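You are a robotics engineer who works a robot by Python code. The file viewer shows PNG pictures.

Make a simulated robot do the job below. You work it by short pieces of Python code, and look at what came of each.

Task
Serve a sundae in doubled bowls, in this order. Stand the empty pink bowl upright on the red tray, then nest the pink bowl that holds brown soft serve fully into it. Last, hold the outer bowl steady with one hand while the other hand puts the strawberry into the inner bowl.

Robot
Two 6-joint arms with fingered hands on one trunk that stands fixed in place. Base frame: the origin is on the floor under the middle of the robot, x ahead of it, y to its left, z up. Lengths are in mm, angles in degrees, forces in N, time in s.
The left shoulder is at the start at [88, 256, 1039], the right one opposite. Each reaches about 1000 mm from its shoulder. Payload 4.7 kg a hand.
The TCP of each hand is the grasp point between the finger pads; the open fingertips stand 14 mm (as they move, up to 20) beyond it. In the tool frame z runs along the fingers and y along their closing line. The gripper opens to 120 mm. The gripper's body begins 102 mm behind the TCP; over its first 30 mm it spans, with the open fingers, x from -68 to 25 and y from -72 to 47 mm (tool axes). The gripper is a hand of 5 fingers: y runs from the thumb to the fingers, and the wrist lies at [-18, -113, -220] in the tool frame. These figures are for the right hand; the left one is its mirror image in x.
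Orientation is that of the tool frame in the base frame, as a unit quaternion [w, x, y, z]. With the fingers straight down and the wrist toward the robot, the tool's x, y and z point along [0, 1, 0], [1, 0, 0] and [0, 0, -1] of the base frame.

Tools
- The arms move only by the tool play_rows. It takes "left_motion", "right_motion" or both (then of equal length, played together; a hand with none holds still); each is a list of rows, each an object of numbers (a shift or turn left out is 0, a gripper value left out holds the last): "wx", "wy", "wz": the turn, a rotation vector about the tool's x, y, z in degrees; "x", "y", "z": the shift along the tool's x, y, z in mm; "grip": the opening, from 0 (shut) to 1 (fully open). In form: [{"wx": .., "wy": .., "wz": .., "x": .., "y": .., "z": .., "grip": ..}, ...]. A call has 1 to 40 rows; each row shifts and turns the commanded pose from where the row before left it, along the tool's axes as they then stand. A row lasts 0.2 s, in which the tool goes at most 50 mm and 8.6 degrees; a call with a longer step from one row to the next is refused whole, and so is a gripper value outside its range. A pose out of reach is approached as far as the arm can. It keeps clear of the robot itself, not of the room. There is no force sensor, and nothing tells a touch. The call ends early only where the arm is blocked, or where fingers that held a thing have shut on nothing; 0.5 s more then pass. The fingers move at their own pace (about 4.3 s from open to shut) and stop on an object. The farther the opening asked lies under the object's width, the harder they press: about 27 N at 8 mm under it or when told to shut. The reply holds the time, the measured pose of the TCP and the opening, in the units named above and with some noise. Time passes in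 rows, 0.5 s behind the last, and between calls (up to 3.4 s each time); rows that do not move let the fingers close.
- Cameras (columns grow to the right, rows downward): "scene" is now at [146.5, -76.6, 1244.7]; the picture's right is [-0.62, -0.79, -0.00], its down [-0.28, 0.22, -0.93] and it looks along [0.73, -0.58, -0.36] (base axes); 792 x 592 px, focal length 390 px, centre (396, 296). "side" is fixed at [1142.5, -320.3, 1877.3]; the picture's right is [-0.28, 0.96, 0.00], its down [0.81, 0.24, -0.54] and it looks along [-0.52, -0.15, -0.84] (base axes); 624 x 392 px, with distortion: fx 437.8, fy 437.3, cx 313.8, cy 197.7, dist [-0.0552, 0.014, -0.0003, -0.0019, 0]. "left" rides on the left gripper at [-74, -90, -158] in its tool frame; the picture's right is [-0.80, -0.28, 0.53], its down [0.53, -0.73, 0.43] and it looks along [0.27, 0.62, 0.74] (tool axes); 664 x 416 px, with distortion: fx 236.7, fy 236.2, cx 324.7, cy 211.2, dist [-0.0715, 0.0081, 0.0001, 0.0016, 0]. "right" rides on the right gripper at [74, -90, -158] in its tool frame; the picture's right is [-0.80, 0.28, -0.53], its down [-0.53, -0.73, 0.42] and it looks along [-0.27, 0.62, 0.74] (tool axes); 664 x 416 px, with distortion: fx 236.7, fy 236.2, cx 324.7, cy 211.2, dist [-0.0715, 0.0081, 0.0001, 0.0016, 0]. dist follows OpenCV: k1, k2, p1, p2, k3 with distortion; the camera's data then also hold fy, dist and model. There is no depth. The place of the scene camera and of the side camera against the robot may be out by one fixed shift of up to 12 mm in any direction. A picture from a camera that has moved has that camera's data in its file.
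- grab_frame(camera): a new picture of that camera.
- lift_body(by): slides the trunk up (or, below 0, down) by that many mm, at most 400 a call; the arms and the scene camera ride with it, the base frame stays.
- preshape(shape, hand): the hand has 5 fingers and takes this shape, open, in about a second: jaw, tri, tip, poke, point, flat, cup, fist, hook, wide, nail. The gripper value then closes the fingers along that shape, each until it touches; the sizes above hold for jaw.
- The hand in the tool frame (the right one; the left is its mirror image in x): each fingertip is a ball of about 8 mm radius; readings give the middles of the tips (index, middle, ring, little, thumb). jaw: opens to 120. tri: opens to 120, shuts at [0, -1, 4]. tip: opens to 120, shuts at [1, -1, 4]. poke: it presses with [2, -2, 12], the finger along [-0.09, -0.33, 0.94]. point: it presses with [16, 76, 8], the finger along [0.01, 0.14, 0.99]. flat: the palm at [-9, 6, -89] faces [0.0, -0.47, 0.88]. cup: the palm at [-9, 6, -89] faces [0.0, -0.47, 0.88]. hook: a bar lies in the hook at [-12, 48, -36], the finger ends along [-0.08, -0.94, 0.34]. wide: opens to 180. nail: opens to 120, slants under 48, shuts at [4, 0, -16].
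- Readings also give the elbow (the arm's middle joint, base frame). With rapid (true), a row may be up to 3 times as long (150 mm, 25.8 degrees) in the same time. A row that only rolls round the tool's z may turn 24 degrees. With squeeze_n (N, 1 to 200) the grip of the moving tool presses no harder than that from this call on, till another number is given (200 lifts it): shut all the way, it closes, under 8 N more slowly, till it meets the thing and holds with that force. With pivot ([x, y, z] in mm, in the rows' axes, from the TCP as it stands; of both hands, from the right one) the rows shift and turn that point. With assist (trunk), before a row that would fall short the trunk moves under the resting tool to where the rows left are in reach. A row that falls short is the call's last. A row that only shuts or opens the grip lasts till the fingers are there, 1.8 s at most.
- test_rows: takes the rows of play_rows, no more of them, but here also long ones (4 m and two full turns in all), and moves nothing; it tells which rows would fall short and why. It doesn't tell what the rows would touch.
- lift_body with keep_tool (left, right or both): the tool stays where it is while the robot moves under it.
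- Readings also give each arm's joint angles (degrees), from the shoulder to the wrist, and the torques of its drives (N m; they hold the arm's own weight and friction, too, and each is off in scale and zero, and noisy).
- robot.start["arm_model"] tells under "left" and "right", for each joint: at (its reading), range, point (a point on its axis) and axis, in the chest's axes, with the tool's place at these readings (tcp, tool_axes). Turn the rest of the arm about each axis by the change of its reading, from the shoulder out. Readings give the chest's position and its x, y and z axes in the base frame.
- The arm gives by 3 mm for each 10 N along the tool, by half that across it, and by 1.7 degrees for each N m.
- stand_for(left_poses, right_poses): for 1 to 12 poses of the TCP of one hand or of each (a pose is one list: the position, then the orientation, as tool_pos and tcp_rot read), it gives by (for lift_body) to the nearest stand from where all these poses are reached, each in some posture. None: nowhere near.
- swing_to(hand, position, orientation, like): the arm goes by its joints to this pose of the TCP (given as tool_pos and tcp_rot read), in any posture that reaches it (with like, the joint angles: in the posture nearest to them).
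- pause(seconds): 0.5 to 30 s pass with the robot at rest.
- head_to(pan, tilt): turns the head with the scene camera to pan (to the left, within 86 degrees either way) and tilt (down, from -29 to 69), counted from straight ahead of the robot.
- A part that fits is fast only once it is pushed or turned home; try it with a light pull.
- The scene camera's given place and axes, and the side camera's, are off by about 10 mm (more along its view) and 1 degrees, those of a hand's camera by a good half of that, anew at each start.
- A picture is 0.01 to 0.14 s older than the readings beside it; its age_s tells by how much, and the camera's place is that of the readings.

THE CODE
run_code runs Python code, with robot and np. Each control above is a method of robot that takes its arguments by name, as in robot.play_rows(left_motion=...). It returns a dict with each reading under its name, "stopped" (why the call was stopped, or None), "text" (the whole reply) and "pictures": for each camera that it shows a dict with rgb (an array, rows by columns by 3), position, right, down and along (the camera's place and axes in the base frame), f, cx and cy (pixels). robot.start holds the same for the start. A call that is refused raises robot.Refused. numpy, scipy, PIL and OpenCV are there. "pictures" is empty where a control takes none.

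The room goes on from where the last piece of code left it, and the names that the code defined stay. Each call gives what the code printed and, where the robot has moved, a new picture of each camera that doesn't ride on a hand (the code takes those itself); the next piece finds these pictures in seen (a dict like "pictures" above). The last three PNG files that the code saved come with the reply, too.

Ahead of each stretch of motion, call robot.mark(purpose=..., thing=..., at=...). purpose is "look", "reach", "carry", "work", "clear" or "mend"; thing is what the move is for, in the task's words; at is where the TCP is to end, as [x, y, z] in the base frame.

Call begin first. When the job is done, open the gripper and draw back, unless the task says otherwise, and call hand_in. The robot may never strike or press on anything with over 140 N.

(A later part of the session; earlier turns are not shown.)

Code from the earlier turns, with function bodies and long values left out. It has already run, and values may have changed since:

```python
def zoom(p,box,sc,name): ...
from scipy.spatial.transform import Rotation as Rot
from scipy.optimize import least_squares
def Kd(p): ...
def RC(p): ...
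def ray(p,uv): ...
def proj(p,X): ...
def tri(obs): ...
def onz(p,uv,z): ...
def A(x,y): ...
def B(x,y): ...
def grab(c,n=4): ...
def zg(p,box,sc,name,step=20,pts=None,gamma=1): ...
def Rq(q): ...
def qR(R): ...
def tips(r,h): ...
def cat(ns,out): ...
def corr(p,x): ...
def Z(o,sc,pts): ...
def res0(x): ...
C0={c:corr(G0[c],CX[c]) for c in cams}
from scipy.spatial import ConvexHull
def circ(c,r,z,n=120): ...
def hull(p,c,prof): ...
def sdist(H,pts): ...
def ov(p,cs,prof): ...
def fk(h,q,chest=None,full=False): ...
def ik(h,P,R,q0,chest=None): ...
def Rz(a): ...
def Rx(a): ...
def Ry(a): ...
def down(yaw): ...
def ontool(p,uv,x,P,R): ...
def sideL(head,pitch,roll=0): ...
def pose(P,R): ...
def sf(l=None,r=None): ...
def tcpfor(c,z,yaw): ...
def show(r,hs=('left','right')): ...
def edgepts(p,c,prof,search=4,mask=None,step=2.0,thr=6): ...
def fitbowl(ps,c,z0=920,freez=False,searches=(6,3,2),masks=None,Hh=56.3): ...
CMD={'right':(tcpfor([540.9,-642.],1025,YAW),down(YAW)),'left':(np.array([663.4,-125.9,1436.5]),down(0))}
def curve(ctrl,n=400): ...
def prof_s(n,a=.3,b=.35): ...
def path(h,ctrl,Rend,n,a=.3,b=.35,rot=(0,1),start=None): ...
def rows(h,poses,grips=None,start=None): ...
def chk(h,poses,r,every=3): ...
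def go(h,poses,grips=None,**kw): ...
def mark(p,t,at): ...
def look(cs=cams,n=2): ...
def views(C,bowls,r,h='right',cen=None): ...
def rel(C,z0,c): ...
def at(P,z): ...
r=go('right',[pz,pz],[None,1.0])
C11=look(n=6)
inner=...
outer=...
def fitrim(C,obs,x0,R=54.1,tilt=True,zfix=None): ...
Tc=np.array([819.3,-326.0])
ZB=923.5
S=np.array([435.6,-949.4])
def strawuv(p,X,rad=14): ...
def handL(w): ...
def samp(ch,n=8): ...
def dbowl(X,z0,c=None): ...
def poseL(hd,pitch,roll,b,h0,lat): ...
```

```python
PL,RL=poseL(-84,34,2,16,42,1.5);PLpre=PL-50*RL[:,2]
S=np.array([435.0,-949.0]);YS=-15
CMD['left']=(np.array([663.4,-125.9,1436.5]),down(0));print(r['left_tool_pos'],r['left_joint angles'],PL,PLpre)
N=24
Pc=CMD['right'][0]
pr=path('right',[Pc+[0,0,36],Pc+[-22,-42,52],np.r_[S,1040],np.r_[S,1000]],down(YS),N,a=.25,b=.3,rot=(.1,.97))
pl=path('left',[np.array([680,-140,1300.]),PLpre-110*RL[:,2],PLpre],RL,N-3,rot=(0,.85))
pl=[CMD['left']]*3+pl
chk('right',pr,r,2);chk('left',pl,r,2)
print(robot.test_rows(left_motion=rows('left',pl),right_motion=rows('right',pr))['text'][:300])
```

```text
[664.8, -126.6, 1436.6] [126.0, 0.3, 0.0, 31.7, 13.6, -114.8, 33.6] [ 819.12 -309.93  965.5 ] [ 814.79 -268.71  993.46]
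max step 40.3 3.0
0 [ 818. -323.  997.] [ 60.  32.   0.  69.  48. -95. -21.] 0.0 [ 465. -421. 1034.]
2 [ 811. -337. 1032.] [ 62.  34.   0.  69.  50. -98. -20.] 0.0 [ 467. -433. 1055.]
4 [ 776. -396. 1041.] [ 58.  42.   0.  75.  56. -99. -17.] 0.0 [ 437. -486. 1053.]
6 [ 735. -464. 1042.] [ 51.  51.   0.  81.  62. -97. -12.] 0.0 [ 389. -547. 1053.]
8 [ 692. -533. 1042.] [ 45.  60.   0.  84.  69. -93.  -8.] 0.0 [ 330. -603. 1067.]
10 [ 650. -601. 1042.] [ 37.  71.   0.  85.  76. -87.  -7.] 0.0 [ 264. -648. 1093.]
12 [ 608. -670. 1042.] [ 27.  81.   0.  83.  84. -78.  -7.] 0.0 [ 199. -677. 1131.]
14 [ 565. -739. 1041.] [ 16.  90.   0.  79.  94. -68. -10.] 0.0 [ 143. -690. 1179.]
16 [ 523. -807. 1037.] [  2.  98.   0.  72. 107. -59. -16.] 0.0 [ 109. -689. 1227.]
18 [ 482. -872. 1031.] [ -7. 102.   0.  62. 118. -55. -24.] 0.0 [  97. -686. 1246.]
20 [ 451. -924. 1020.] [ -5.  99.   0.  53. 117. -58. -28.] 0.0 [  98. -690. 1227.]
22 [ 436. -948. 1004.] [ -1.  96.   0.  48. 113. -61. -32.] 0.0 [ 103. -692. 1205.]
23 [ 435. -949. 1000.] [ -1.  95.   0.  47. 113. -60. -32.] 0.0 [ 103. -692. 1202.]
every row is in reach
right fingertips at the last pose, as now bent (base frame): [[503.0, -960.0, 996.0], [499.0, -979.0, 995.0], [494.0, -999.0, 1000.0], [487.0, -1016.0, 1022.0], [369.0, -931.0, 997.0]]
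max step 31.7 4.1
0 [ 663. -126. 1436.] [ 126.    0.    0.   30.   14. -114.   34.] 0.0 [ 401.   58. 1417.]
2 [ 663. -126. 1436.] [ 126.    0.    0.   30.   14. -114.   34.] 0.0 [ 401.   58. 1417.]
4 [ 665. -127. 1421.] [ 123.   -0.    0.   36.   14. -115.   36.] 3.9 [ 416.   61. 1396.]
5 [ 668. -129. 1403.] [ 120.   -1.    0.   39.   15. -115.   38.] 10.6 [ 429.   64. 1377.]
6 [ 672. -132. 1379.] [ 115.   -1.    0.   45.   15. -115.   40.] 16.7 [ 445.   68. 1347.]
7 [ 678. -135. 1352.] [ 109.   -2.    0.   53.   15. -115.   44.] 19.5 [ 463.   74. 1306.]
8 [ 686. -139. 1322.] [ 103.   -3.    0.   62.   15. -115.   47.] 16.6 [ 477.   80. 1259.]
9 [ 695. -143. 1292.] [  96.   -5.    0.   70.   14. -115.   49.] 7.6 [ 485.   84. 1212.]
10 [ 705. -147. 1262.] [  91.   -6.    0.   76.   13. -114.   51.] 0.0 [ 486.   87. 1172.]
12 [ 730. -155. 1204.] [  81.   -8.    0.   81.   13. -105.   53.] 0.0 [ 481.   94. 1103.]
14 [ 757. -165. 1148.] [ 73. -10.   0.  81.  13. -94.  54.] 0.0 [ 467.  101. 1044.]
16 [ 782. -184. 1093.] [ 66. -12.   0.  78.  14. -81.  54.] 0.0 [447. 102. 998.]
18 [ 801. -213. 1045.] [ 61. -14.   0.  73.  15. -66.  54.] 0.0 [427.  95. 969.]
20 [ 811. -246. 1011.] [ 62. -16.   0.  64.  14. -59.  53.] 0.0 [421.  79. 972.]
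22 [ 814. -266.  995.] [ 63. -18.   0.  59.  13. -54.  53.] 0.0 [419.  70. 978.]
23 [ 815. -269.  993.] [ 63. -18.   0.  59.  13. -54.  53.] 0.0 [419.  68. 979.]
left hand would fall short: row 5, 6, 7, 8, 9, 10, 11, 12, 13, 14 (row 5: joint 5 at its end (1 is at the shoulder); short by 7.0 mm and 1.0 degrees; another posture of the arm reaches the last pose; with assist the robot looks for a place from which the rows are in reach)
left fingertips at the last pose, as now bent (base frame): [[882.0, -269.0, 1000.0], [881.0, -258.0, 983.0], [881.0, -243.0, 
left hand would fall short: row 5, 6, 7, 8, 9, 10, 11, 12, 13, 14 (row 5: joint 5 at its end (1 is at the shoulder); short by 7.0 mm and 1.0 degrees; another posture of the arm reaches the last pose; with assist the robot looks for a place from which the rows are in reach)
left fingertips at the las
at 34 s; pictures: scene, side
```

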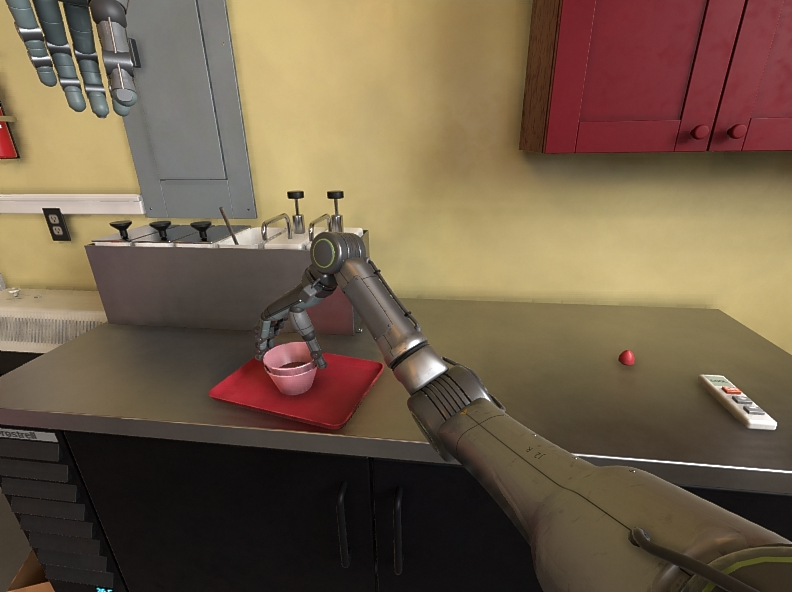

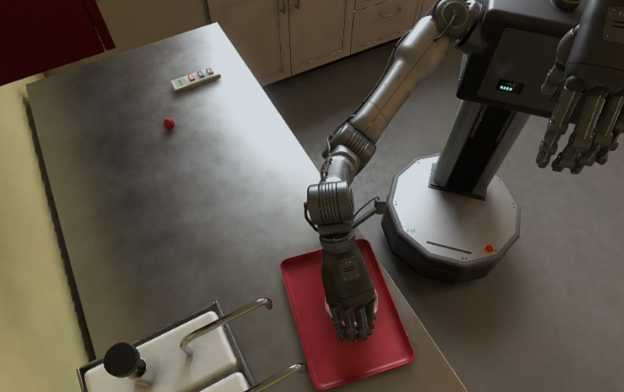

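```python
pr=path('right',[Pc+[0,0,36],Pc+[-18,-45,52],np.r_[S+[70,60],1042],np.r_[S,1012],np.r_[S,995]],down(YS),N,a=.25,b=.3,rot=(.15,1))
pl=path('left',[np.array([765,-160,1300.]),PLpre-95*RL[:,2],PLpre],RL,N-4,rot=(0,.8))
pl=[CMD['left']]*4+pl
chk('right',pr,r,3);chk('left',pl,r,2)
print(robot.test_rows(left_motion=rows('left',pl),right_motion=rows('right',pr))['text'][:200])
```

```text
max step 40.7 3.1
0 [ 818. -323.  997.] [ 60.  32.   0.  69.  48. -95. -21.] 0.0 [ 465. -421. 1034.]
3 [ 799. -367. 1039.] [ 61.  38.   0.  70.  53. -98. -21.] 0.0 [ 457. -457. 1059.]
6 [ 742. -470. 1043.] [ 53.  50.   0.  77.  63. -97. -17.] 0.0 [ 394. -544. 1060.]
9 [ 682. -577. 1043.] [ 43.  64.   0.  80.  72. -91. -13.] 0.0 [ 310. -621. 1081.]
12 [ 622. -683. 1043.] [ 32.  78.   0.  77.  83. -81. -13.] 0.0 [ 222. -669. 1123.]
15 [ 560. -788. 1040.] [ 19.  88.   0.  68.  94. -71. -18.] 0.0 [ 156. -688. 1171.]
18 [ 496. -888. 1034.] [ 11.  93.   0.  55. 103. -67. -27.] 0.0 [ 128. -691. 1197.]
21 [ 442. -943. 1009.] [  1.  95.   0.  47. 112. -62. -32.] 0.0 [ 108. -692. 1203.]
23 [ 435. -949.  995.] [ -1.  95.   0.  48. 113. -60. -32.] 0.0 [ 103. -693. 1199.]
every row is in reach
right fingertips at the last pose, as now bent (base frame): [[503.0, -960.0, 991.0], [499.0, -979.0, 990.0], [494.0, -999.0, 995.0], [487.0, -1016.0, 1017.0], [369.0, -931.0, 992.0]]
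max step 33.3 4.6
0 [ 663. -126. 1436.] [ 126.    0.    0.   30.   14. -114.   34.] 0.0 [ 401.   58. 1417.]
2 [ 663. -126. 1436.] [ 126.    0.    0.   30.   14. -114.   34.] 0.0 [ 401.   58. 1417.]
4 [ 666. -127. 1433.] [ 125.    0.    0.   31.   14. -114.   34.] 0.0 [ 405.   59. 1412.]
6 [ 685. -133. 1407.] [ 119.   -0.    0.   39.   15. -113.   38.] 0.0 [ 431.   67. 1376.]
8 [ 715. -144. 1360.] [ 110.   -1.    0.   49.   16. -111.   44.] 0.0 [ 463.   78. 1315.]
10 [ 745. -155. 1302.] [ 100.   -3.    0.   58.   17. -105.   49.] 0.0 [ 485.   90. 1241.]
12 [ 769. -166. 1241.] [ 89.  -5.   0.  66.  17. -98.  53.] 0.0 [ 491.  100. 1165.]
14 [ 785. -175. 1177.] [ 79.  -7.   0.  72.  16. -89.  55.] 0.0 [ 482.  106. 1087.]
16 [ 796. -187. 1112.] [ 69. -10.   0.  75.  16. -78.  56.] 0.0 [ 458.  107. 1017.]
18 [ 805. -212. 1054.] [ 62. -13.   0.  72.  16. -66.  55.] 0.0 [433.  97. 976.]
20 [ 812. -244. 1014.] [ 62. -16.   0.  65.  14. -59.  53.] 0.0 [422.  80. 973.]
22 [ 814. -266.  996.] [ 63. -18.   0.  59.  13. -54.  53.] 0.0 [419.  70. 978.]
23 [ 815. -269.  993.] [ 63. -18.   0.  59.  13. -54.  53.] 0.0 [419.  68. 979.]
every row is in reach
left fingertips at the last pose, as now bent (base frame): [[882.0, -268.0, 1000.0], [881.0, -258.0, 983.0], [881.0, -243.0, 969.0], [877.0, -215.0, 966.0], [745.0, -275.0, 991.0]]
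every row is in reach
left fingertips at the last pose, as now bent (base frame): [[882.0, -268.0, 1000.0], [881.0, -258.0, 983.0], [881.0, -243.0, 969.0], [877.0, -215.0, 966.0], [745.0, -275.0, 991.
at 34 s; pictures: scene, side
```

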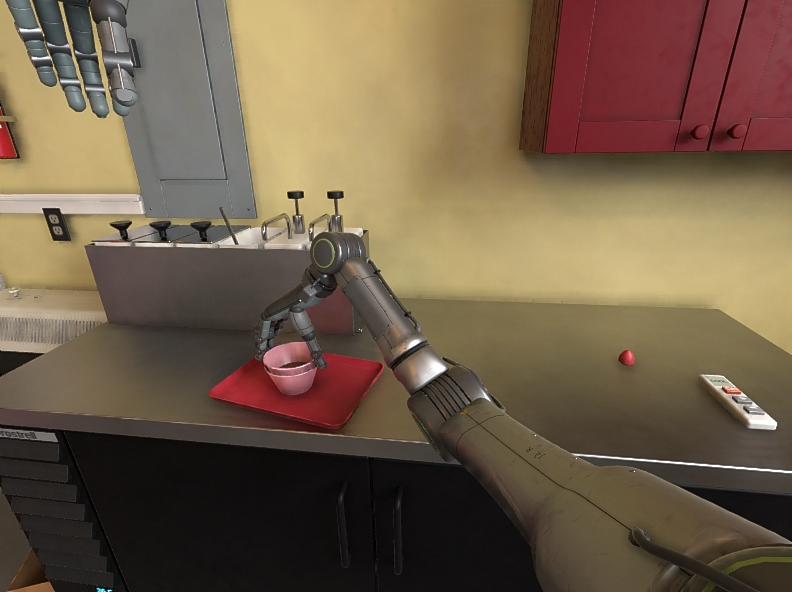

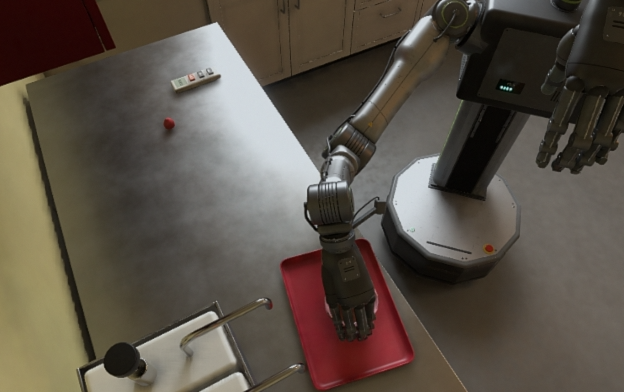

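```python
def go2(pl,pr,gl=None,gr=None,**kw):
    r=robot.play_rows(left_motion=rows('left',pl,gl),right_motion=rows('right',pr,gr),**kw)
    for h,p in(('left',pl),('right',pr)):
        CMD[h]=p[-1] if r['stopped'] is None else (np.array(r[h+'_tool_pos']),Rq(r[h+'_tcp_rot']))
        print(h,'err',(np.array(r[h+'_tool_pos'])-p[-1][0]).round(1),np.degrees(Rot.from_matrix(Rq(r[h+'_tcp_rot'])@p[-1][1].T).as_rotvec()).round(2))
    if r['stopped'] is not None: print(r['text'])
    show(r);return r
mark('reach','strawberry',np.r_[S,935])
r=go2(pl,pr)
if r['stopped'] is None:
    r=robot.preshape(shape='tri',hand='right');show(r)
C12=look(n=4);r12=r
def sp(p): return np.vstack([proj(p,circ(S,16,929,24)),proj(p,np.r_[S,953]),proj(p,tips(r,'right'))])
def bp(p): return np.vstack([ov(p,[Tc],[(55.3,ZB+72.5),(55.3,ZB+56.5),(33,ZB)]),proj(p,tips(r,'left'))])
def zc(p,X,w,h,sc,name,pts=None,gamma=.8):
    u=proj(p,X)[0].astype(int);zg(p,(u[0]-w,u[1]-h,u[0]+w,u[1]+h),sc,name,pts=pts,gamma=gamma)
zg(C12['right'],(240,160,440,380),4,'c1.png',pts=sp(C12['right']));zc(C12['scene'],np.r_[S,1000],55,55,8,'c2.png',sp(C12['scene']));cat(['c1.png','c2.png'],'a.png')
zg(C12['left'],(220,130,500,400),4,'b.png',pts=bp(C12['left']))
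zc(C12['scene'],np.r_[Tc+[0,40],980],60,50,7,'c1.png',bp(C12['scene']));zc(C12['side'],np.r_[Tc+[0,40],980],55,50,7,'c2.png',bp(C12['side']));cat(['c1.png','c2.png'],'c.png')
```

```text
left err [-4.5 32.8 27.6] [ 0.02  0.25 -0.28]
right err [33.3 28.6 29.5] [0.5  0.1  3.97]
clock: 38.6
left_tool_pos: [810.3, -235.9, 1021.1]
left_tcp_rot: [0.352, 0.603, 0.645, -0.31]
left_width: 119.5
left_shape: jaw
left_fingertips: [[-7.0, 68.4, 3.9], [12.9, 67.4, 5.0], [32.6, 69.0, -0.5], [50.8, 67.1, -21.9], [0.2, -69.0, 2.5]]
left_joint angles: [61.5, -15.4, 0.0, 67.6, 14.7, -61.5, 53.5]
left_joint torques: [27.96, 1.0, 0.14, 10.36, 0.93, 1.56, -0.26]
left_elbow: [420.9, 84.0, 970.8]
right_tool_pos: [468.3, -920.4, 1024.5]
right_tcp_rot: [-0.004, 0.772, 0.636, 0.002]
right_width: 115.0
right_shape: jaw
right_fingertips: [[7.0, 68.1, 3.7], [-12.9, 69.5, 4.5], [-33.1, 69.3, -0.1], [-51.3, 67.2, -22.4], [0.4, -69.1, 2.7]]
right_joint angles: [6.4, 95.0, 0.0, 50.2, 107.8, -65.3, -29.9]
right_joint torques: [8.62, 30.57, -0.31, -0.14, 0.6, 1.01, -0.1]
right_elbow: [113.2, -693.4, 1205.5]
left joints allow a turn about the tool's z of: [80.0, -70.0]
right joints allow a turn about the tool's z of: [140.0, -20.0]
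trunk travel left (down, up): [-641.0, 299.0]
chest position: [6.3, -3.5, 1164.6]
chest axes: [[1.0, -0.0002, -0.0044], [0.0002, 1.0, 0.0028], [0.0044, -0.0028, 1.0]]
head pan, tilt: [-38.2, 20.9]
stopped in row 23 (left hand): the arm was blocked (arm near the robot's body); the commanded pose is now the measured one
t 38.6 stopped stopped in row 23 (left hand): the arm was blocked (arm near the robot's body); the commanded pose is now the measured one chest [6.3, -3.5, 1164.6]
left [810.3, -235.9, 1021.1] [0.352, 0.603, 0.645, -0.31] w 119.5 jaw 
  tips [[-7.0, 68.4, 3.9], [12.9, 67.4, 5.0], [32.6, 69.0, -0.5], [50.8, 67.1, -21.9], [0.2, -69.0, 2.5]] 
  q [61.5, -15.4, 0.0, 67.6, 14.7, -61.5, 53.5] tq [27.96, 1.0, 0.14, 10.36, 0.93, 1.56, -0.26]
right [468.3, -920.4, 1024.5] [-0.004, 0.772, 0.636, 0.002] w 115.0 jaw 
  tips [[7.0, 68.1, 3.7], [-12.9, 69.5, 4.5], [-33.1, 69.3, -0.1], [-51.3, 67.2, -22.4], [0.4, -69.1, 2.7]] 
  q [6.4, 95.0, 0.0, 50.2, 107.8, -65.3, -29.9] tq [8.62, 30.57, -0.31, -0.14, 0.6, 1.01, -0.1]
at 39 s; pictures: scene, side, a.png, b.png, c.png
```

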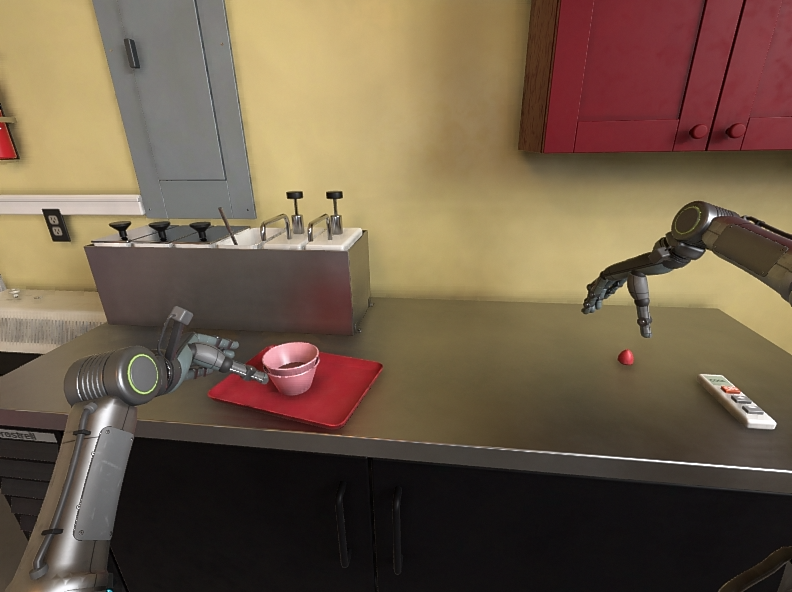

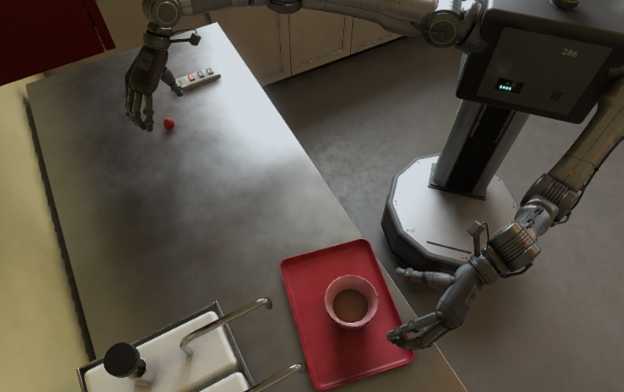

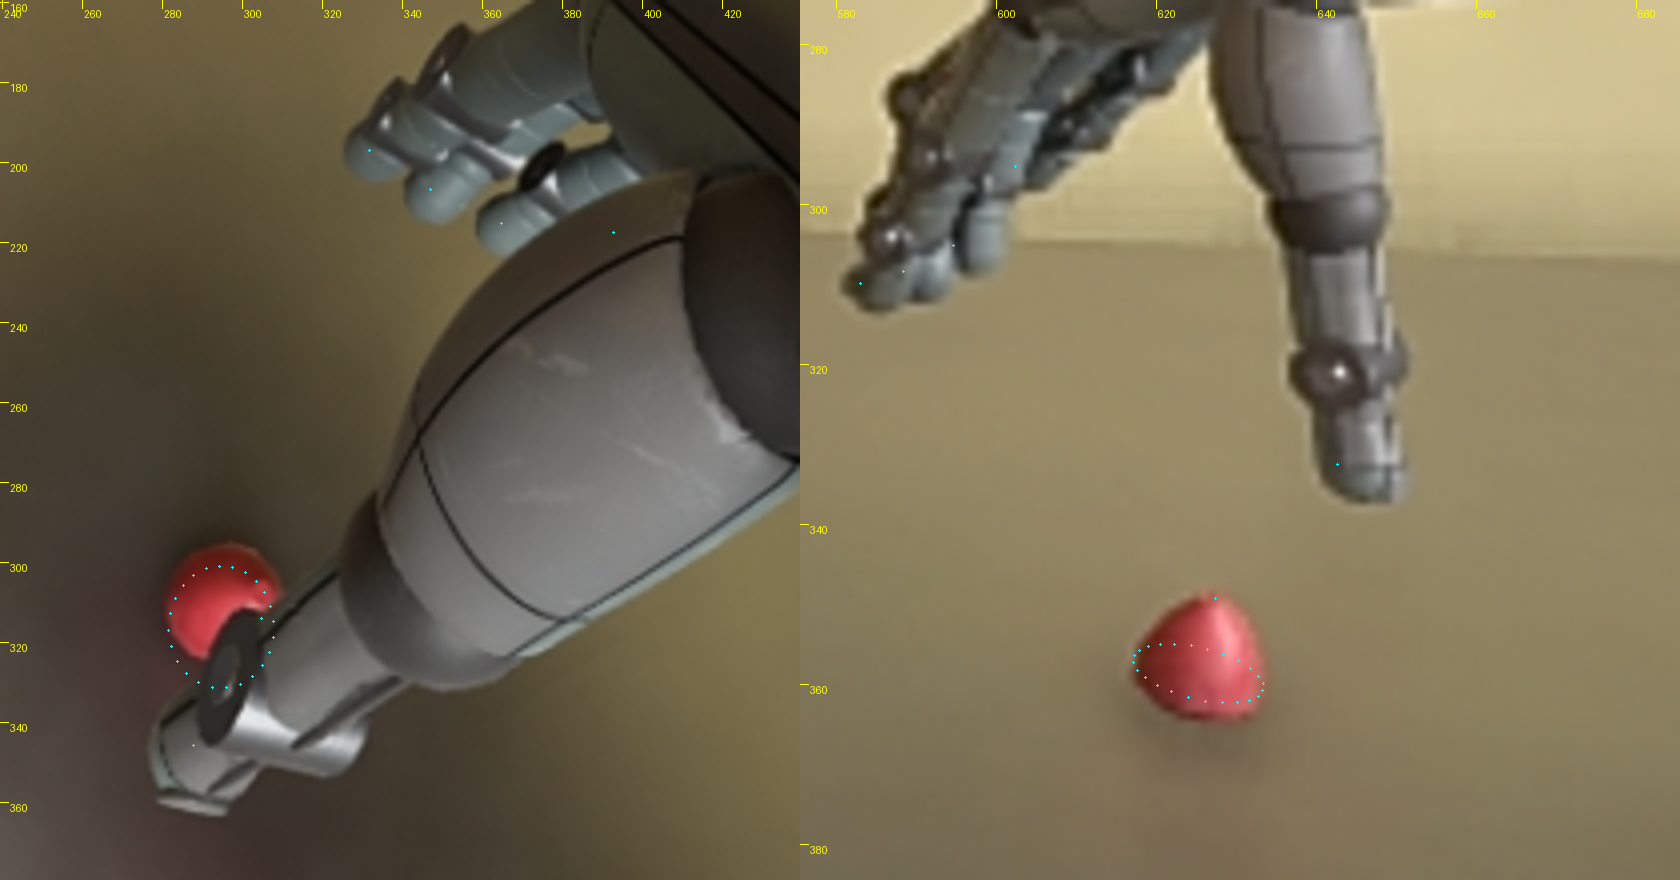

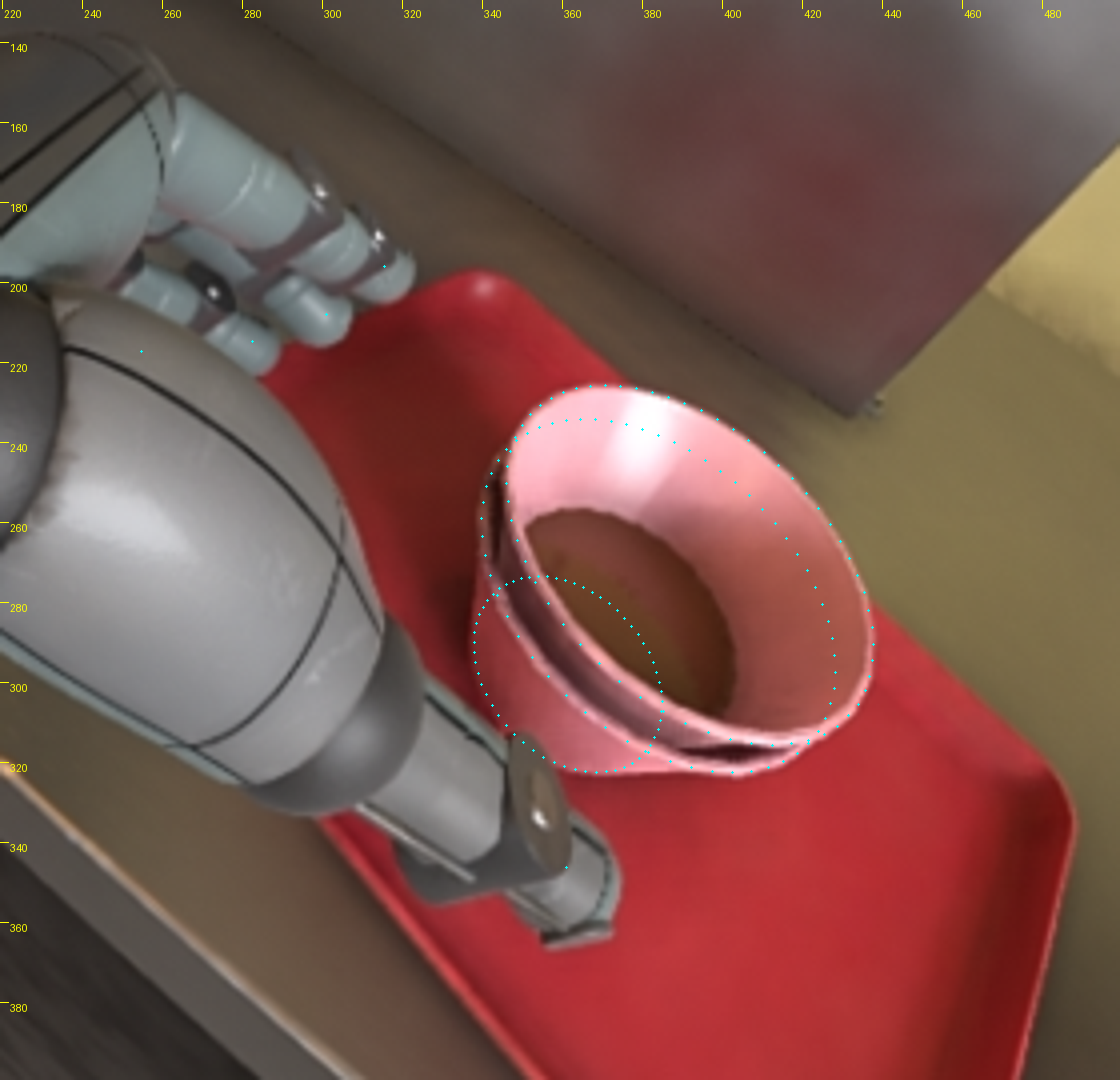

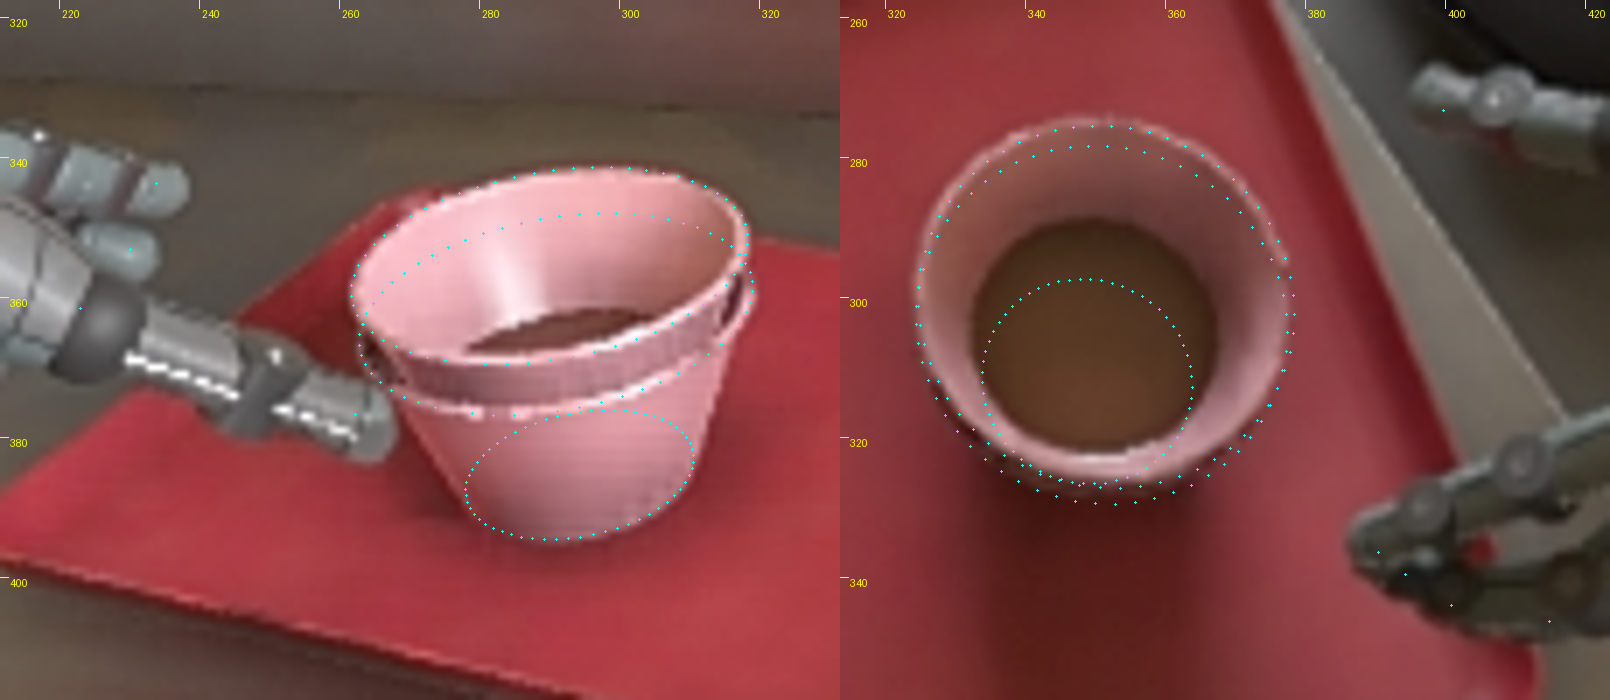

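```python
qL=np.array(r['left_joint angles']);chp=r['chest position']
dP=np.array(r['left_tool_pos'])-fk('left',qL,chp)[0];print('model offset',dP)
def testq(qg,n=16):
    ps=[]
    for t in np.linspace(0,1,n+1)[1:]:
        P,R=fk('left',(1-t)*qL+t*np.array(qg),chp);ps.append((P+dP,R))
    return robot.test_rows(left_motion=rows('left',ps))['text'].split('\n')[0][:190]
for q1 in(20,35,45,55,62,70,80,95):
    qg=qL.copy();qg[0]=q1;qg[1]=-22.5;print(q1,testq(qg))
print(robot.test_rows(left_motion=rows('left',path('left',[PL],RL,10)))['text'])
for hd in(-84,-90,-95,-100):
  for pitch,roll in((25,4),(34,2),(34,-10),(34,14),(45,0)):
    P,R=poseL(hd,pitch,roll,18,42,1.5);q,e=ik('left',P-dP,R,qL,chp);el=fk('left',q,chp,True)[2]
    print(hd,pitch,roll,q.round(1),round(e,1),el[3].round(0),np.degrees(np.arctan2(el[1][1]-el[3][1],el[3][0]-el[1][0])).round(1))
el=fk('left',qL,chp,True)[2];print(el,np.degrees(np.arctan2(el[1][1]-el[3][1],el[3][0]-el[1][0])))
zg(C12['side'],(420,0,624,260),5,'a.png',gamma=.6,pts=proj(C12['side'],el))
```

```text
model offset [ 1.47 -2.72 -4.32]
20 left hand would fall short: row 2, 3, 4, 5, 6, 7, 8, 9, 10, 11, 12, 13, 14, 15, 16 (row 2: the arm would meet the robot's body; short by 32.0 mm and 3.0 degrees; no clear posture reaches the
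35 left hand would fall short: row 2, 3, 4, 5, 6, 7, 8, 9, 10, 11, 12, 13, 14, 15, 16 (row 2: the arm would meet the robot's body; short by 20.0 mm and 2.0 degrees; the last pose is in reach wi
45 left hand would fall short: row 2, 3, 4, 5, 6, 7, 8, 9, 10, 11, 12, 13, 14, 15, 16 (row 2: the arm would meet the robot's body; short by 13.0 mm and 1.0 degrees; the last pose is in reach wi
55 left hand would fall short: row 2, 3, 4, 5, 6, 7, 8, 9, 10, 11, 12, 13, 14, 15, 16 (row 2: the arm would meet the robot's body; short by 7.0 mm and 1.0 degrees; the last pose is in reach wit
62 left hand would fall short: row 2, 3, 4, 5, 6, 7, 8, 9, 10, 11, 12, 13, 14, 15, 16 (row 2: the arm would meet the robot's body; short by 6.0 mm and 0.0 degrees; the last pose is in reach wit
70 left hand would fall short: row 2, 3, 4, 5, 6, 7, 8, 9, 10, 11, 12, 13, 14, 15, 16 (row 2: the arm would meet the robot's body; short by 11.0 mm and 1.0 degrees; no clear posture reaches the
80 left hand would fall short: row 2, 3, 4, 5, 6, 7, 8, 9, 10, 11, 12, 13, 14, 15, 16 (row 2: the arm would meet the robot's body; short by 17.0 mm and 1.0 degrees; no clear posture reaches the
95 left hand would fall short: row 2, 3, 4, 5, 6, 7, 8, 9, 10, 11, 12, 13, 14, 15, 16 (row 2: the arm would meet the robot's body; short by 28.0 mm and 2.0 degrees; no clear posture reaches the
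left hand would fall short: row 3, 4, 5, 6, 7, 8, 9 (row 3: the arm would meet the robot's body; short by 13.0 mm and 0.0 degrees; no clear posture reaches the last pose from here; with assist the robot looks for a place from which the rows are in reach)
left fingertips at the last pose, as now bent (base frame): [[885.0, -311.0, 973.0], [885.0, -301.0, 956.0], [885.0, -285.0, 942.0], [881.0, -257.0, 940.0], [749.0, -318.0, 964.0]]
-84 25 4 [ 61.7 -19.4   0.   50.2  20.2 -37.5  49.2] 0.0 [410.  59. 973.] 32.7
-84 34 2 [ 65.7 -19.6   0.   49.1  11.6 -45.9  54.5] 0.0 [419.  51. 996.] 33.1
-84 34 -10 [ 68.7 -19.9   0.   47.2   6.7 -52.5  69.2] 0.0 [ 423.   43. 1013.] 33.6
-84 34 14 [ 64.1 -18.8   0.   48.7  20.9 -39.5  36.9] 0.0 [418.  59. 986.] 32.0
-84 45 0 [ 72.4 -19.8   0.   43.6   4.6 -53.8  58. ] 0.0 [ 429.   37. 1035.] 33.8
-90 25 4 [ 65.  -16.8   0.   44.1  34.3 -37.3  37.6] 0.0 [428.  70. 992.] 29.9
-90 34 2 [ 68.6 -17.1   0.   43.6  23.3 -44.7  44.8] 0.0 [ 434.   61. 1013.] 30.6
-90 34 -10 [ 71.2 -17.6   0.   42.3  16.7 -50.7  60.5] 0.0 [ 437.   53. 1029.] 31.3
-90 34 14 [ 67.5 -16.2   0.   42.2  34.6 -39.   25.5] 0.0 [ 436.   69. 1007.] 29.4
-90 45 0 [ 74.7 -17.6   0.   38.9  14.2 -51.6  49.3] 0.0 [ 442.   46. 1050.] 31.8
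-95 25 4 [ 68.9 -14.6   0.   36.6  47.3 -37.3  26.3] 0.0 [ 444.   77. 1016.] 27.9
-95 34 2 [ 72.  -15.1   0.   36.9  34.  -43.4  35.4] 0.0 [ 448.   68. 1035.] 28.8
-95 34 -10 [ 74.2 -15.7   0.   36.2  25.9 -48.9  52.2] 0.0 [ 449.   60. 1049.] 29.7
-95 34 14 [ 71.6 -14.1   0.   34.1  47.6 -38.6  14. ] 0.0 [ 451.   74. 1033.] 27.7
-95 45 0 [ 77.7 -15.8   0.   32.8  23.2 -49.3  41.1] 0.0 [ 452.   52. 1070.] 30.4
-100 25 4 [ 75.1 -12.6   0.   23.9  64.  -37.1  10.9] 0.0 [ 461.   77. 1057.] 26.6
-100 34 2 [ 77.2 -13.2   0.   26.2  47.4 -41.5  23. ] 0.0 [ 462.   70. 1070.] 27.6
-100 34 -10 [ 78.9 -13.8   0.   26.5  37.1 -46.1  41.7] 0.0 [ 461.   62. 1080.] 28.5
-100 34 14 [ 79.3 -12.1   0.   18.3  66.5 -37.5  -3.9] 0.0 [ 467.   72. 1085.] 26.9
-100 45 0 [ 82.9 -14.1   0.   22.1  34.7 -45.5  30.2] 0.0 [ 462.   53. 1106.] 29.6
[[  73.36  190.51 1164.93]
 [  92.94  262.65 1176.04]
 [ 187.8   211.95 1106.5 ]
 [ 424.56   85.33  971.32]
 [ 516.38   35.89 1004.11]
 [ 676.76  -50.73 1130.28]
 [ 713.44  -84.29 1106.72]] 28.133401054210132
at 39 s; pictures: scene, side, a.png
```

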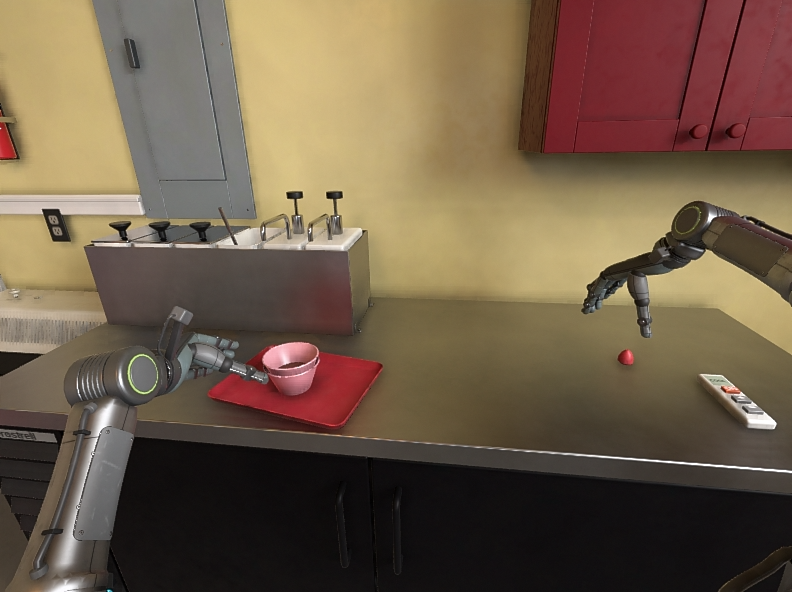

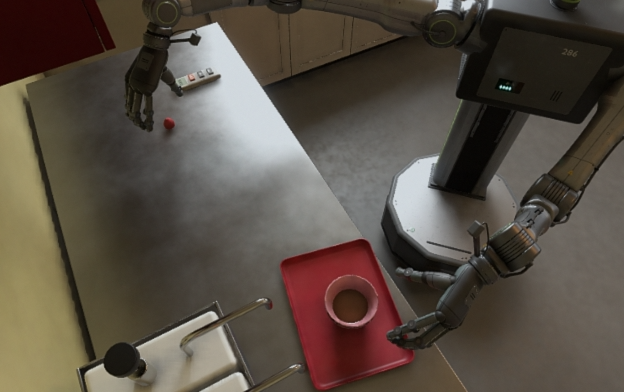

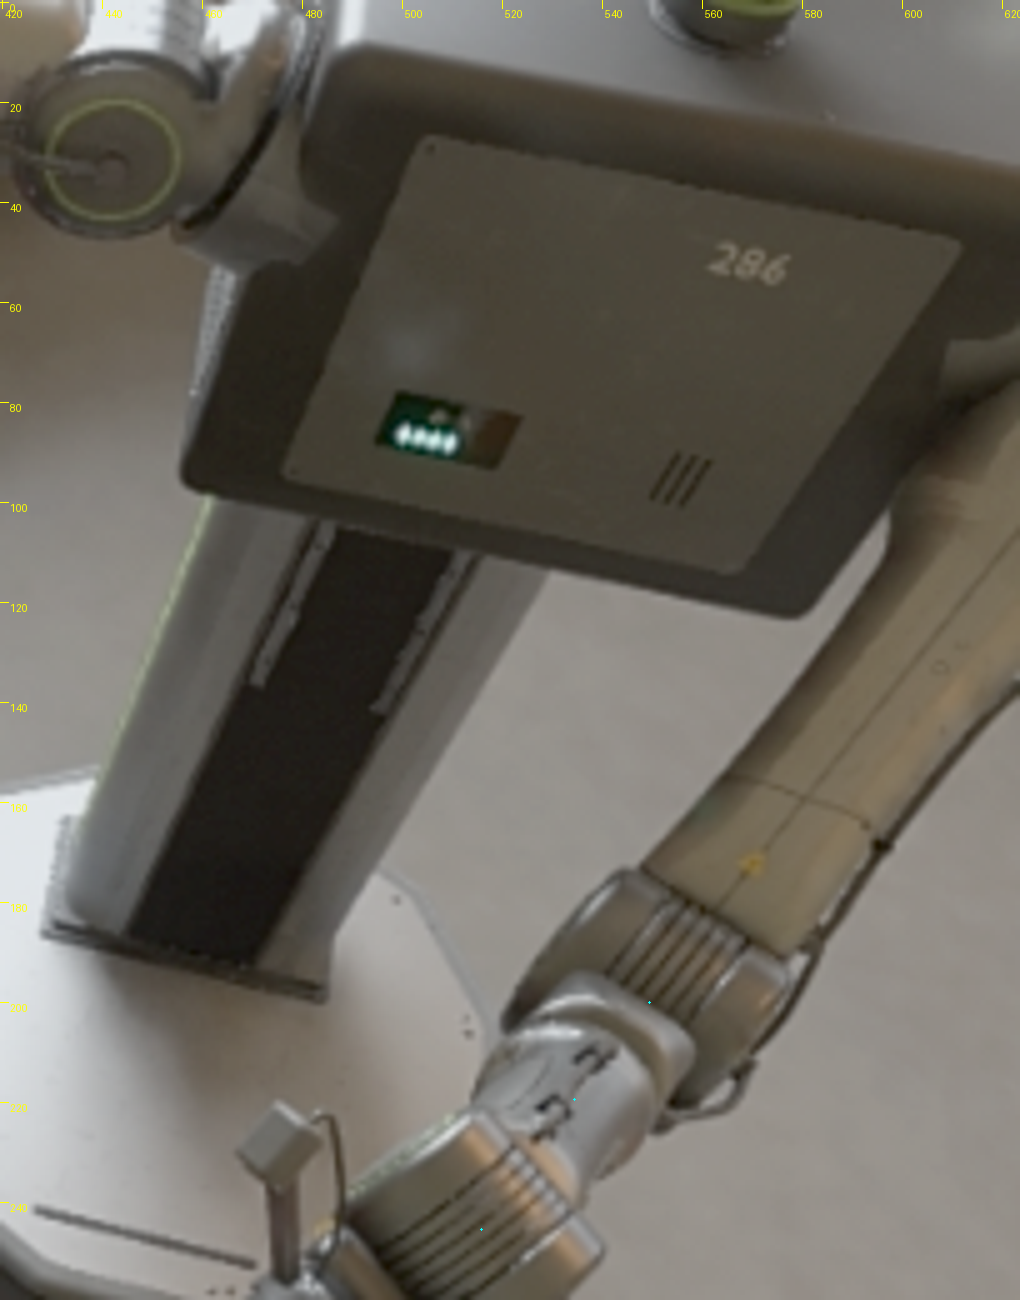

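```python
import re
def testqs(qs):
    ps=[]
    for q in qs:
        P,R=fk('left',q,chp);ps.append((P+dP,R))
    return robot.test_rows(left_motion=rows('left',ps))['text'].split('\n')[0]
for q1 in(55,62,66,70,74,78,84):
    a=qL.copy();a[1]=-7;b=a.copy();b[0]=q1;qs=[a,b]
    for q2 in np.arange(-7.5,-20,-.4):
        c=b.copy();c[1]=q2;qs.append(c)
    t=testqs(qs);m=re.search(r'\(row (\d+): ([^;]*)',t);print(q1,qs[int(m.group(1))-1][1].round(1) if m else None,m.group(2) if m else t)
for hd in(-90,-93,-96,-99,-102):
  for pitch,roll,h0 in((25,8,42),(30,6,42),(34,2,42)):
    P,R=poseL(hd,pitch,roll,18,h0,1.5);q,e=ik('left',P-dP,R,qL,chp)
    ps=path('left',[P-55*R[:,2],P],R,12,rot=(0,.5))
    print(hd,pitch,roll,q.round(1),round(e,1),robot.test_rows(left_motion=rows('left',ps))['text'].split('\n')[0][:140])
```

```text
55 -15.9 the arm would meet the robot's body
62 -16.3 the arm would meet the robot's body
66 -16.3 the arm would meet the robot's body
70 -15.9 the arm would meet the robot's body
74 -15.5 the arm would meet the robot's body
78 -14.7 the arm would meet the robot's body
84 -13.5 the arm would meet the robot's body
-90 25 8 [ 64.8 -16.5   0.   43.3  38.9 -35.3  30.3] 0.0 left hand would fall short: row 10, 11 (row 10: the arm would meet the robot's body; short by 6.0 mm and 0.0 degrees; the last pose is in re
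-90 30 6 [ 66.5 -16.8   0.   43.8  30.5 -39.9  37.1] 0.0 left hand would fall short: row 9, 10, 11 (row 9: the arm would meet the robot's body; short by 5.0 mm and 0.0 degrees; the last pose is in 
-90 34 2 [ 68.6 -17.1   0.   43.6  23.3 -44.7  44.8] 0.0 left hand would fall short: row 8, 9, 10, 11 (row 8: the arm would meet the robot's body; short by 5.0 mm and 0.0 degrees; the last pose is 
-93 25 8 [ 67.1 -15.2   0.   38.8  46.9 -35.5  23.4] 0.0 every row is in reach
-93 30 6 [ 68.6 -15.5   0.   39.8  37.6 -39.6  31. ] 0.0 every row is in reach
-93 34 2 [ 70.5 -15.9   0.   39.9  29.6 -43.9  39.3] 0.0 left hand would fall short: row 11 (row 11: the arm would meet the robot's body; short by 5.0 mm and 0.0 degrees; the last pose is in reach 
-96 25 8 [ 69.9 -14.    0.   33.2  55.8 -35.8  15.4] 0.0 every row is in reach
-96 30 6 [ 71.2 -14.3   0.   34.7  45.4 -39.3  24. ] 0.0 every row is in reach
-96 34 2 [ 72.8 -14.7   0.   35.2  36.4 -43.1  33.2] 0.0 every row is in reach
-99 25 8 [ 74.  -12.7   0.   24.9  66.7 -36.    5.3] 0.0 every row is in reach
-99 30 6 [ 74.7 -13.1   0.   27.5  54.6 -38.7  15.5] 0.0 every row is in reach
-99 34 2 [ 75.9 -13.6   0.   28.9  44.3 -42.   25.9] 0.0 every row is in reach
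-102 25 8 [ 81.3 -11.6   0.    9.8  83.5 -36.2 -10.9] 2.8 left hand would fall short: row 10 (row 10: the arm is stretched; short by 9.0 mm and 0.0 degrees; the last pose is in reach with the trunk 
-102 30 6 [ 83.2 -11.8   0.    9.8  73.4 -36.5  -2.5] 0.2 left hand would fall short: row 11 (row 11: the arm is stretched; short by 7.0 mm and 0.0 degrees; the last pose is in reach with the trunk 
-102 34 2 [ 81.2 -12.4   0.   17.9  55.7 -39.9  14.9] 0.0 every row is in reach
at 39 s; pictures: scene, side
```

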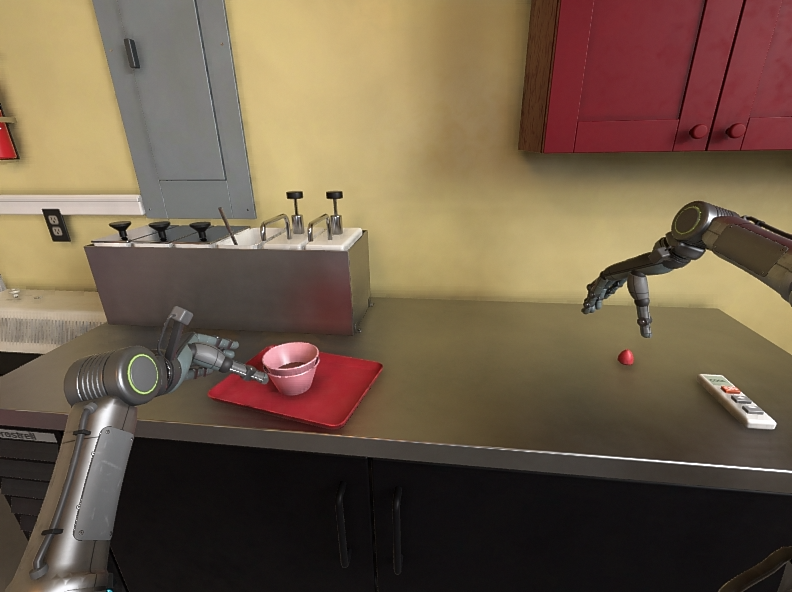

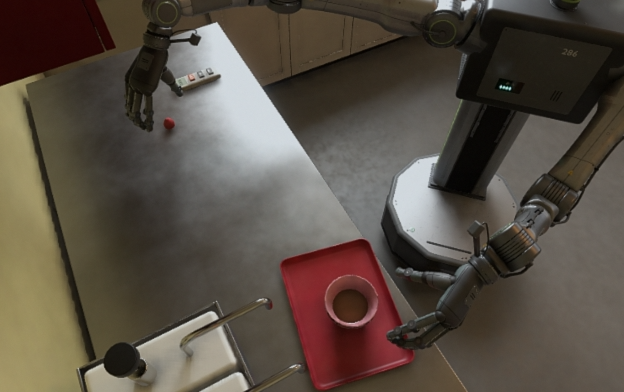

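```python
Sh=onz(C12['right'],(295.2,309.8),929.5);print('straw by hand cam',Sh)
S1=Sh[:2]
PL,RL=poseL(-97.5,31,3,17,43,3.0);PLpre=PL-24*RL[:,2]
mark('reach','strawberry',np.r_[S1,935])
r=robot.preshape(shape='tri',hand='right');show(r)
for h in('left','right'): print(h,CMD[h][0])
n=11
pl=path('left',[PL-60*RL[:,2],PLpre],RL,n,rot=(0,.7))
pr=path('right',[np.r_[S1,1000],np.r_[S1,966]],down(YS),n,rot=(0,.7))
chk('left',pl+[(PL,RL)],r,2);chk('right',pr,r,3)
```

```text
straw by hand cam [ 441.29 -947.51  929.5 ]
t 39.5 stopped None chest [5.0, -4.9, 1164.3]
left [809.9, -237.7, 1021.7] [0.352, 0.603, 0.646, -0.309] w 119.5 jaw 
  tips [[-7.0, 68.4, 3.9], [12.9, 67.4, 5.0], [32.6, 69.0, -0.5], [50.8, 67.1, -21.9], [0.2, -69.0, 2.5]] 
  q [61.6, -15.4, 0.0, 67.6, 14.7, -61.6, 53.6] tq [26.37, 1.67, -0.05, 9.89, 0.81, 1.66, -0.3]
right [467.4, -923.5, 1023.7] [-0.005, 0.771, 0.637, 0.002] w 115.1 tri 
  tips [[9.7, 67.5, 3.5], [-11.3, 68.1, 5.3], [-30.7, -9.4, -60.4], [-43.9, -9.5, -68.7], [0.4, -69.1, 2.7]] 
  q [6.7, 94.8, 0.0, 50.0, 107.5, -65.5, -29.9] tq [9.06, 31.74, -0.3, 0.71, 0.59, 0.97, -0.08]
left [ 810.3 -235.9 1021.1]
right [ 468.3 -920.4 1024.5]
max step 24.0 2.4
0 [ 811. -237. 1020.] [ 62. -15.   0.  66.  16. -60.  53.] 0.0 [426.  85. 974.]
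2 [ 818. -245. 1012.] [ 64. -14.   0.  60.  23. -56.  48.] 0.0 [435.  91. 984.]
4 [ 824. -257. 1001.] [ 66. -12.   0.  52.  32. -52.  40.] 0.0 [ 446.   95. 1002.]
6 [ 827. -271.  991.] [ 70. -11.   0.  42.  42. -47.  30.] 0.0 [ 457.   94. 1025.]
8 [ 828. -284.  982.] [ 72. -12.   0.  37.  44. -44.  28.] 0.0 [ 457.   86. 1035.]
10 [ 827. -289.  979.] [ 72. -12.   0.  35.  45. -43.  27.] 0.0 [ 457.   83. 1039.]
11 [ 824. -310.  966.] [ 75. -14.   0.  28.  48. -39.  24.] 0.0 [ 456.   69. 1055.]
every row is in reach
left fingertips at the last pose, as now bent (base frame): [[888.0, -327.0, 976.0], [891.0, -317.0, 958.0], [894.0, -303.0, 944.0], [897.0, -275.0, 940.0], [754.0, -301.0, 964.0]]
max step 8.7 0.7
0 [ 467. -922. 1023.] [  7.  94.   0.  50. 107. -65. -30.] 0.0 [ 119. -693. 1200.]
3 [ 455. -934. 1009.] [  4.  94.   0.  49. 109. -63. -30.] 0.0 [ 112. -694. 1198.]
6 [ 444. -944.  988.] [  0.  94.   0.  49. 110. -60. -30.] 0.0 [ 105. -695. 1192.]
9 [ 441. -947.  968.] [ -0.  92.   0.  49. 110. -58. -31.] 0.0 [ 104. -696. 1180.]
10 [ 441. -948.  966.] [ -0.  92.   0.  49. 110. -58. -31.] 0.0 [ 104. -696. 1179.]
every row is in reach
right fingertips at the last pose, as now bent (base frame): [[508.0, -957.0, 962.0], [503.0, -977.0, 961.0], [422.0, -975.0, 1026.0], [418.0, -989.0, 1034.0], [373.0, -931.0, 963.0]]
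at 40 s; pictures: scene, side
```

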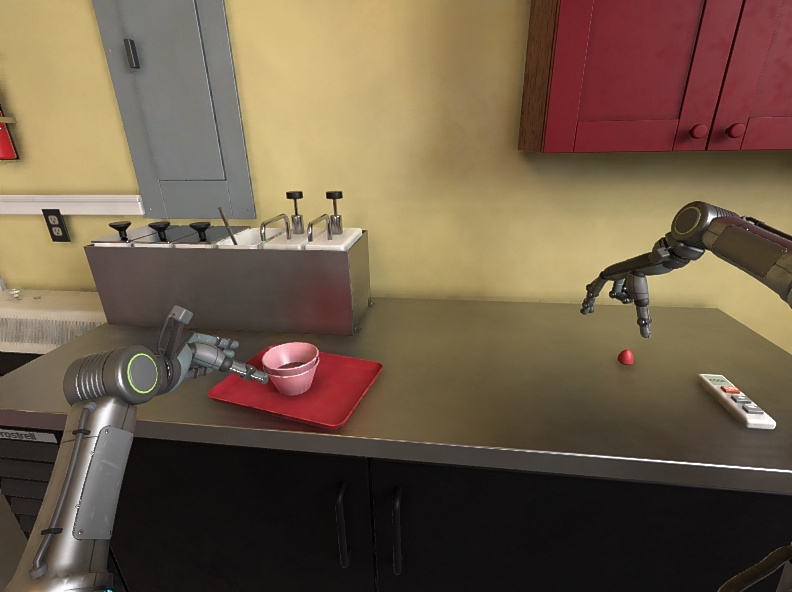

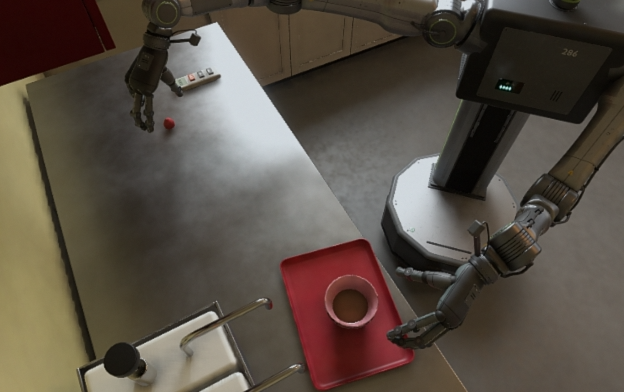

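```python
r=go2(pl,pr,None,[0.47]+[None]*(n-1))
C13=look(n=4);r13=r
def sp(p,c=None): 
    c=S if c is None else c
    return np.vstack([proj(p,circ(c,16,929,24)),proj(p,np.r_[c,953]),proj(p,tips(r,'right'))])
def v2(C):
    zg(C['right'],(250,180,400,330),6,'c1.png',pts=sp(C['right'],S1));zc(C['scene'],np.r_[S,970],38,45,10,'c2.png',sp(C['scene']));cat(['c1.png','c2.png'],'a.png')
    zg(C['left'],(220,130,500,400),4,'b.png',pts=bp(C['left']))
    zc(C['scene'],np.r_[Tc+[0,30],980],60,50,7,'c1.png',bp(C['scene']));zc(C['side'],np.r_[Tc+[0,30],980],55,50,7,'c2.png',bp(C['side']));cat(['c1.png','c2.png'],'c.png')
v2(C13)
```

```text
left err [-3.4  1.3  2.7] [ 0.24 -0.12  0.21]
right err [-0.9 -2.1  0.4] [ 0.07 -0.09 -0.11]
t 43.2 stopped None chest [5.0, -4.8, 1164.3]
left [823.8, -287.8, 981.6] [0.334, 0.669, 0.558, -0.359] w 119.5 jaw 
  tips [[-7.0, 68.4, 3.9], [12.9, 67.4, 5.0], [32.6, 69.0, -0.5], [50.8, 67.1, -21.9], [0.2, -69.0, 2.5]] 
  q [70.8, -12.7, 0.0, 39.3, 42.0, -45.2, 29.5] tq [28.77, 4.68, 0.01, 11.13, 1.25, 1.25, -0.29]
right [440.4, -949.6, 966.4] [0.0, 0.794, 0.608, 0.001] w 56.1 tri 
  tips [[11.7, 38.2, 5.8], [-9.6, 37.0, 3.6], [-30.0, -8.2, -66.9], [-43.2, -10.3, -73.0], [0.2, -37.7, 4.1]] 
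  q [-2.2, 93.2, 0.0, 49.3, 112.3, -57.5, -31.7] tq [7.34, 31.55, -0.28, -0.32, 0.66, 1.03, -0.09]
at 43 s; pictures: scene, side, a.png, b.png, c.png
```

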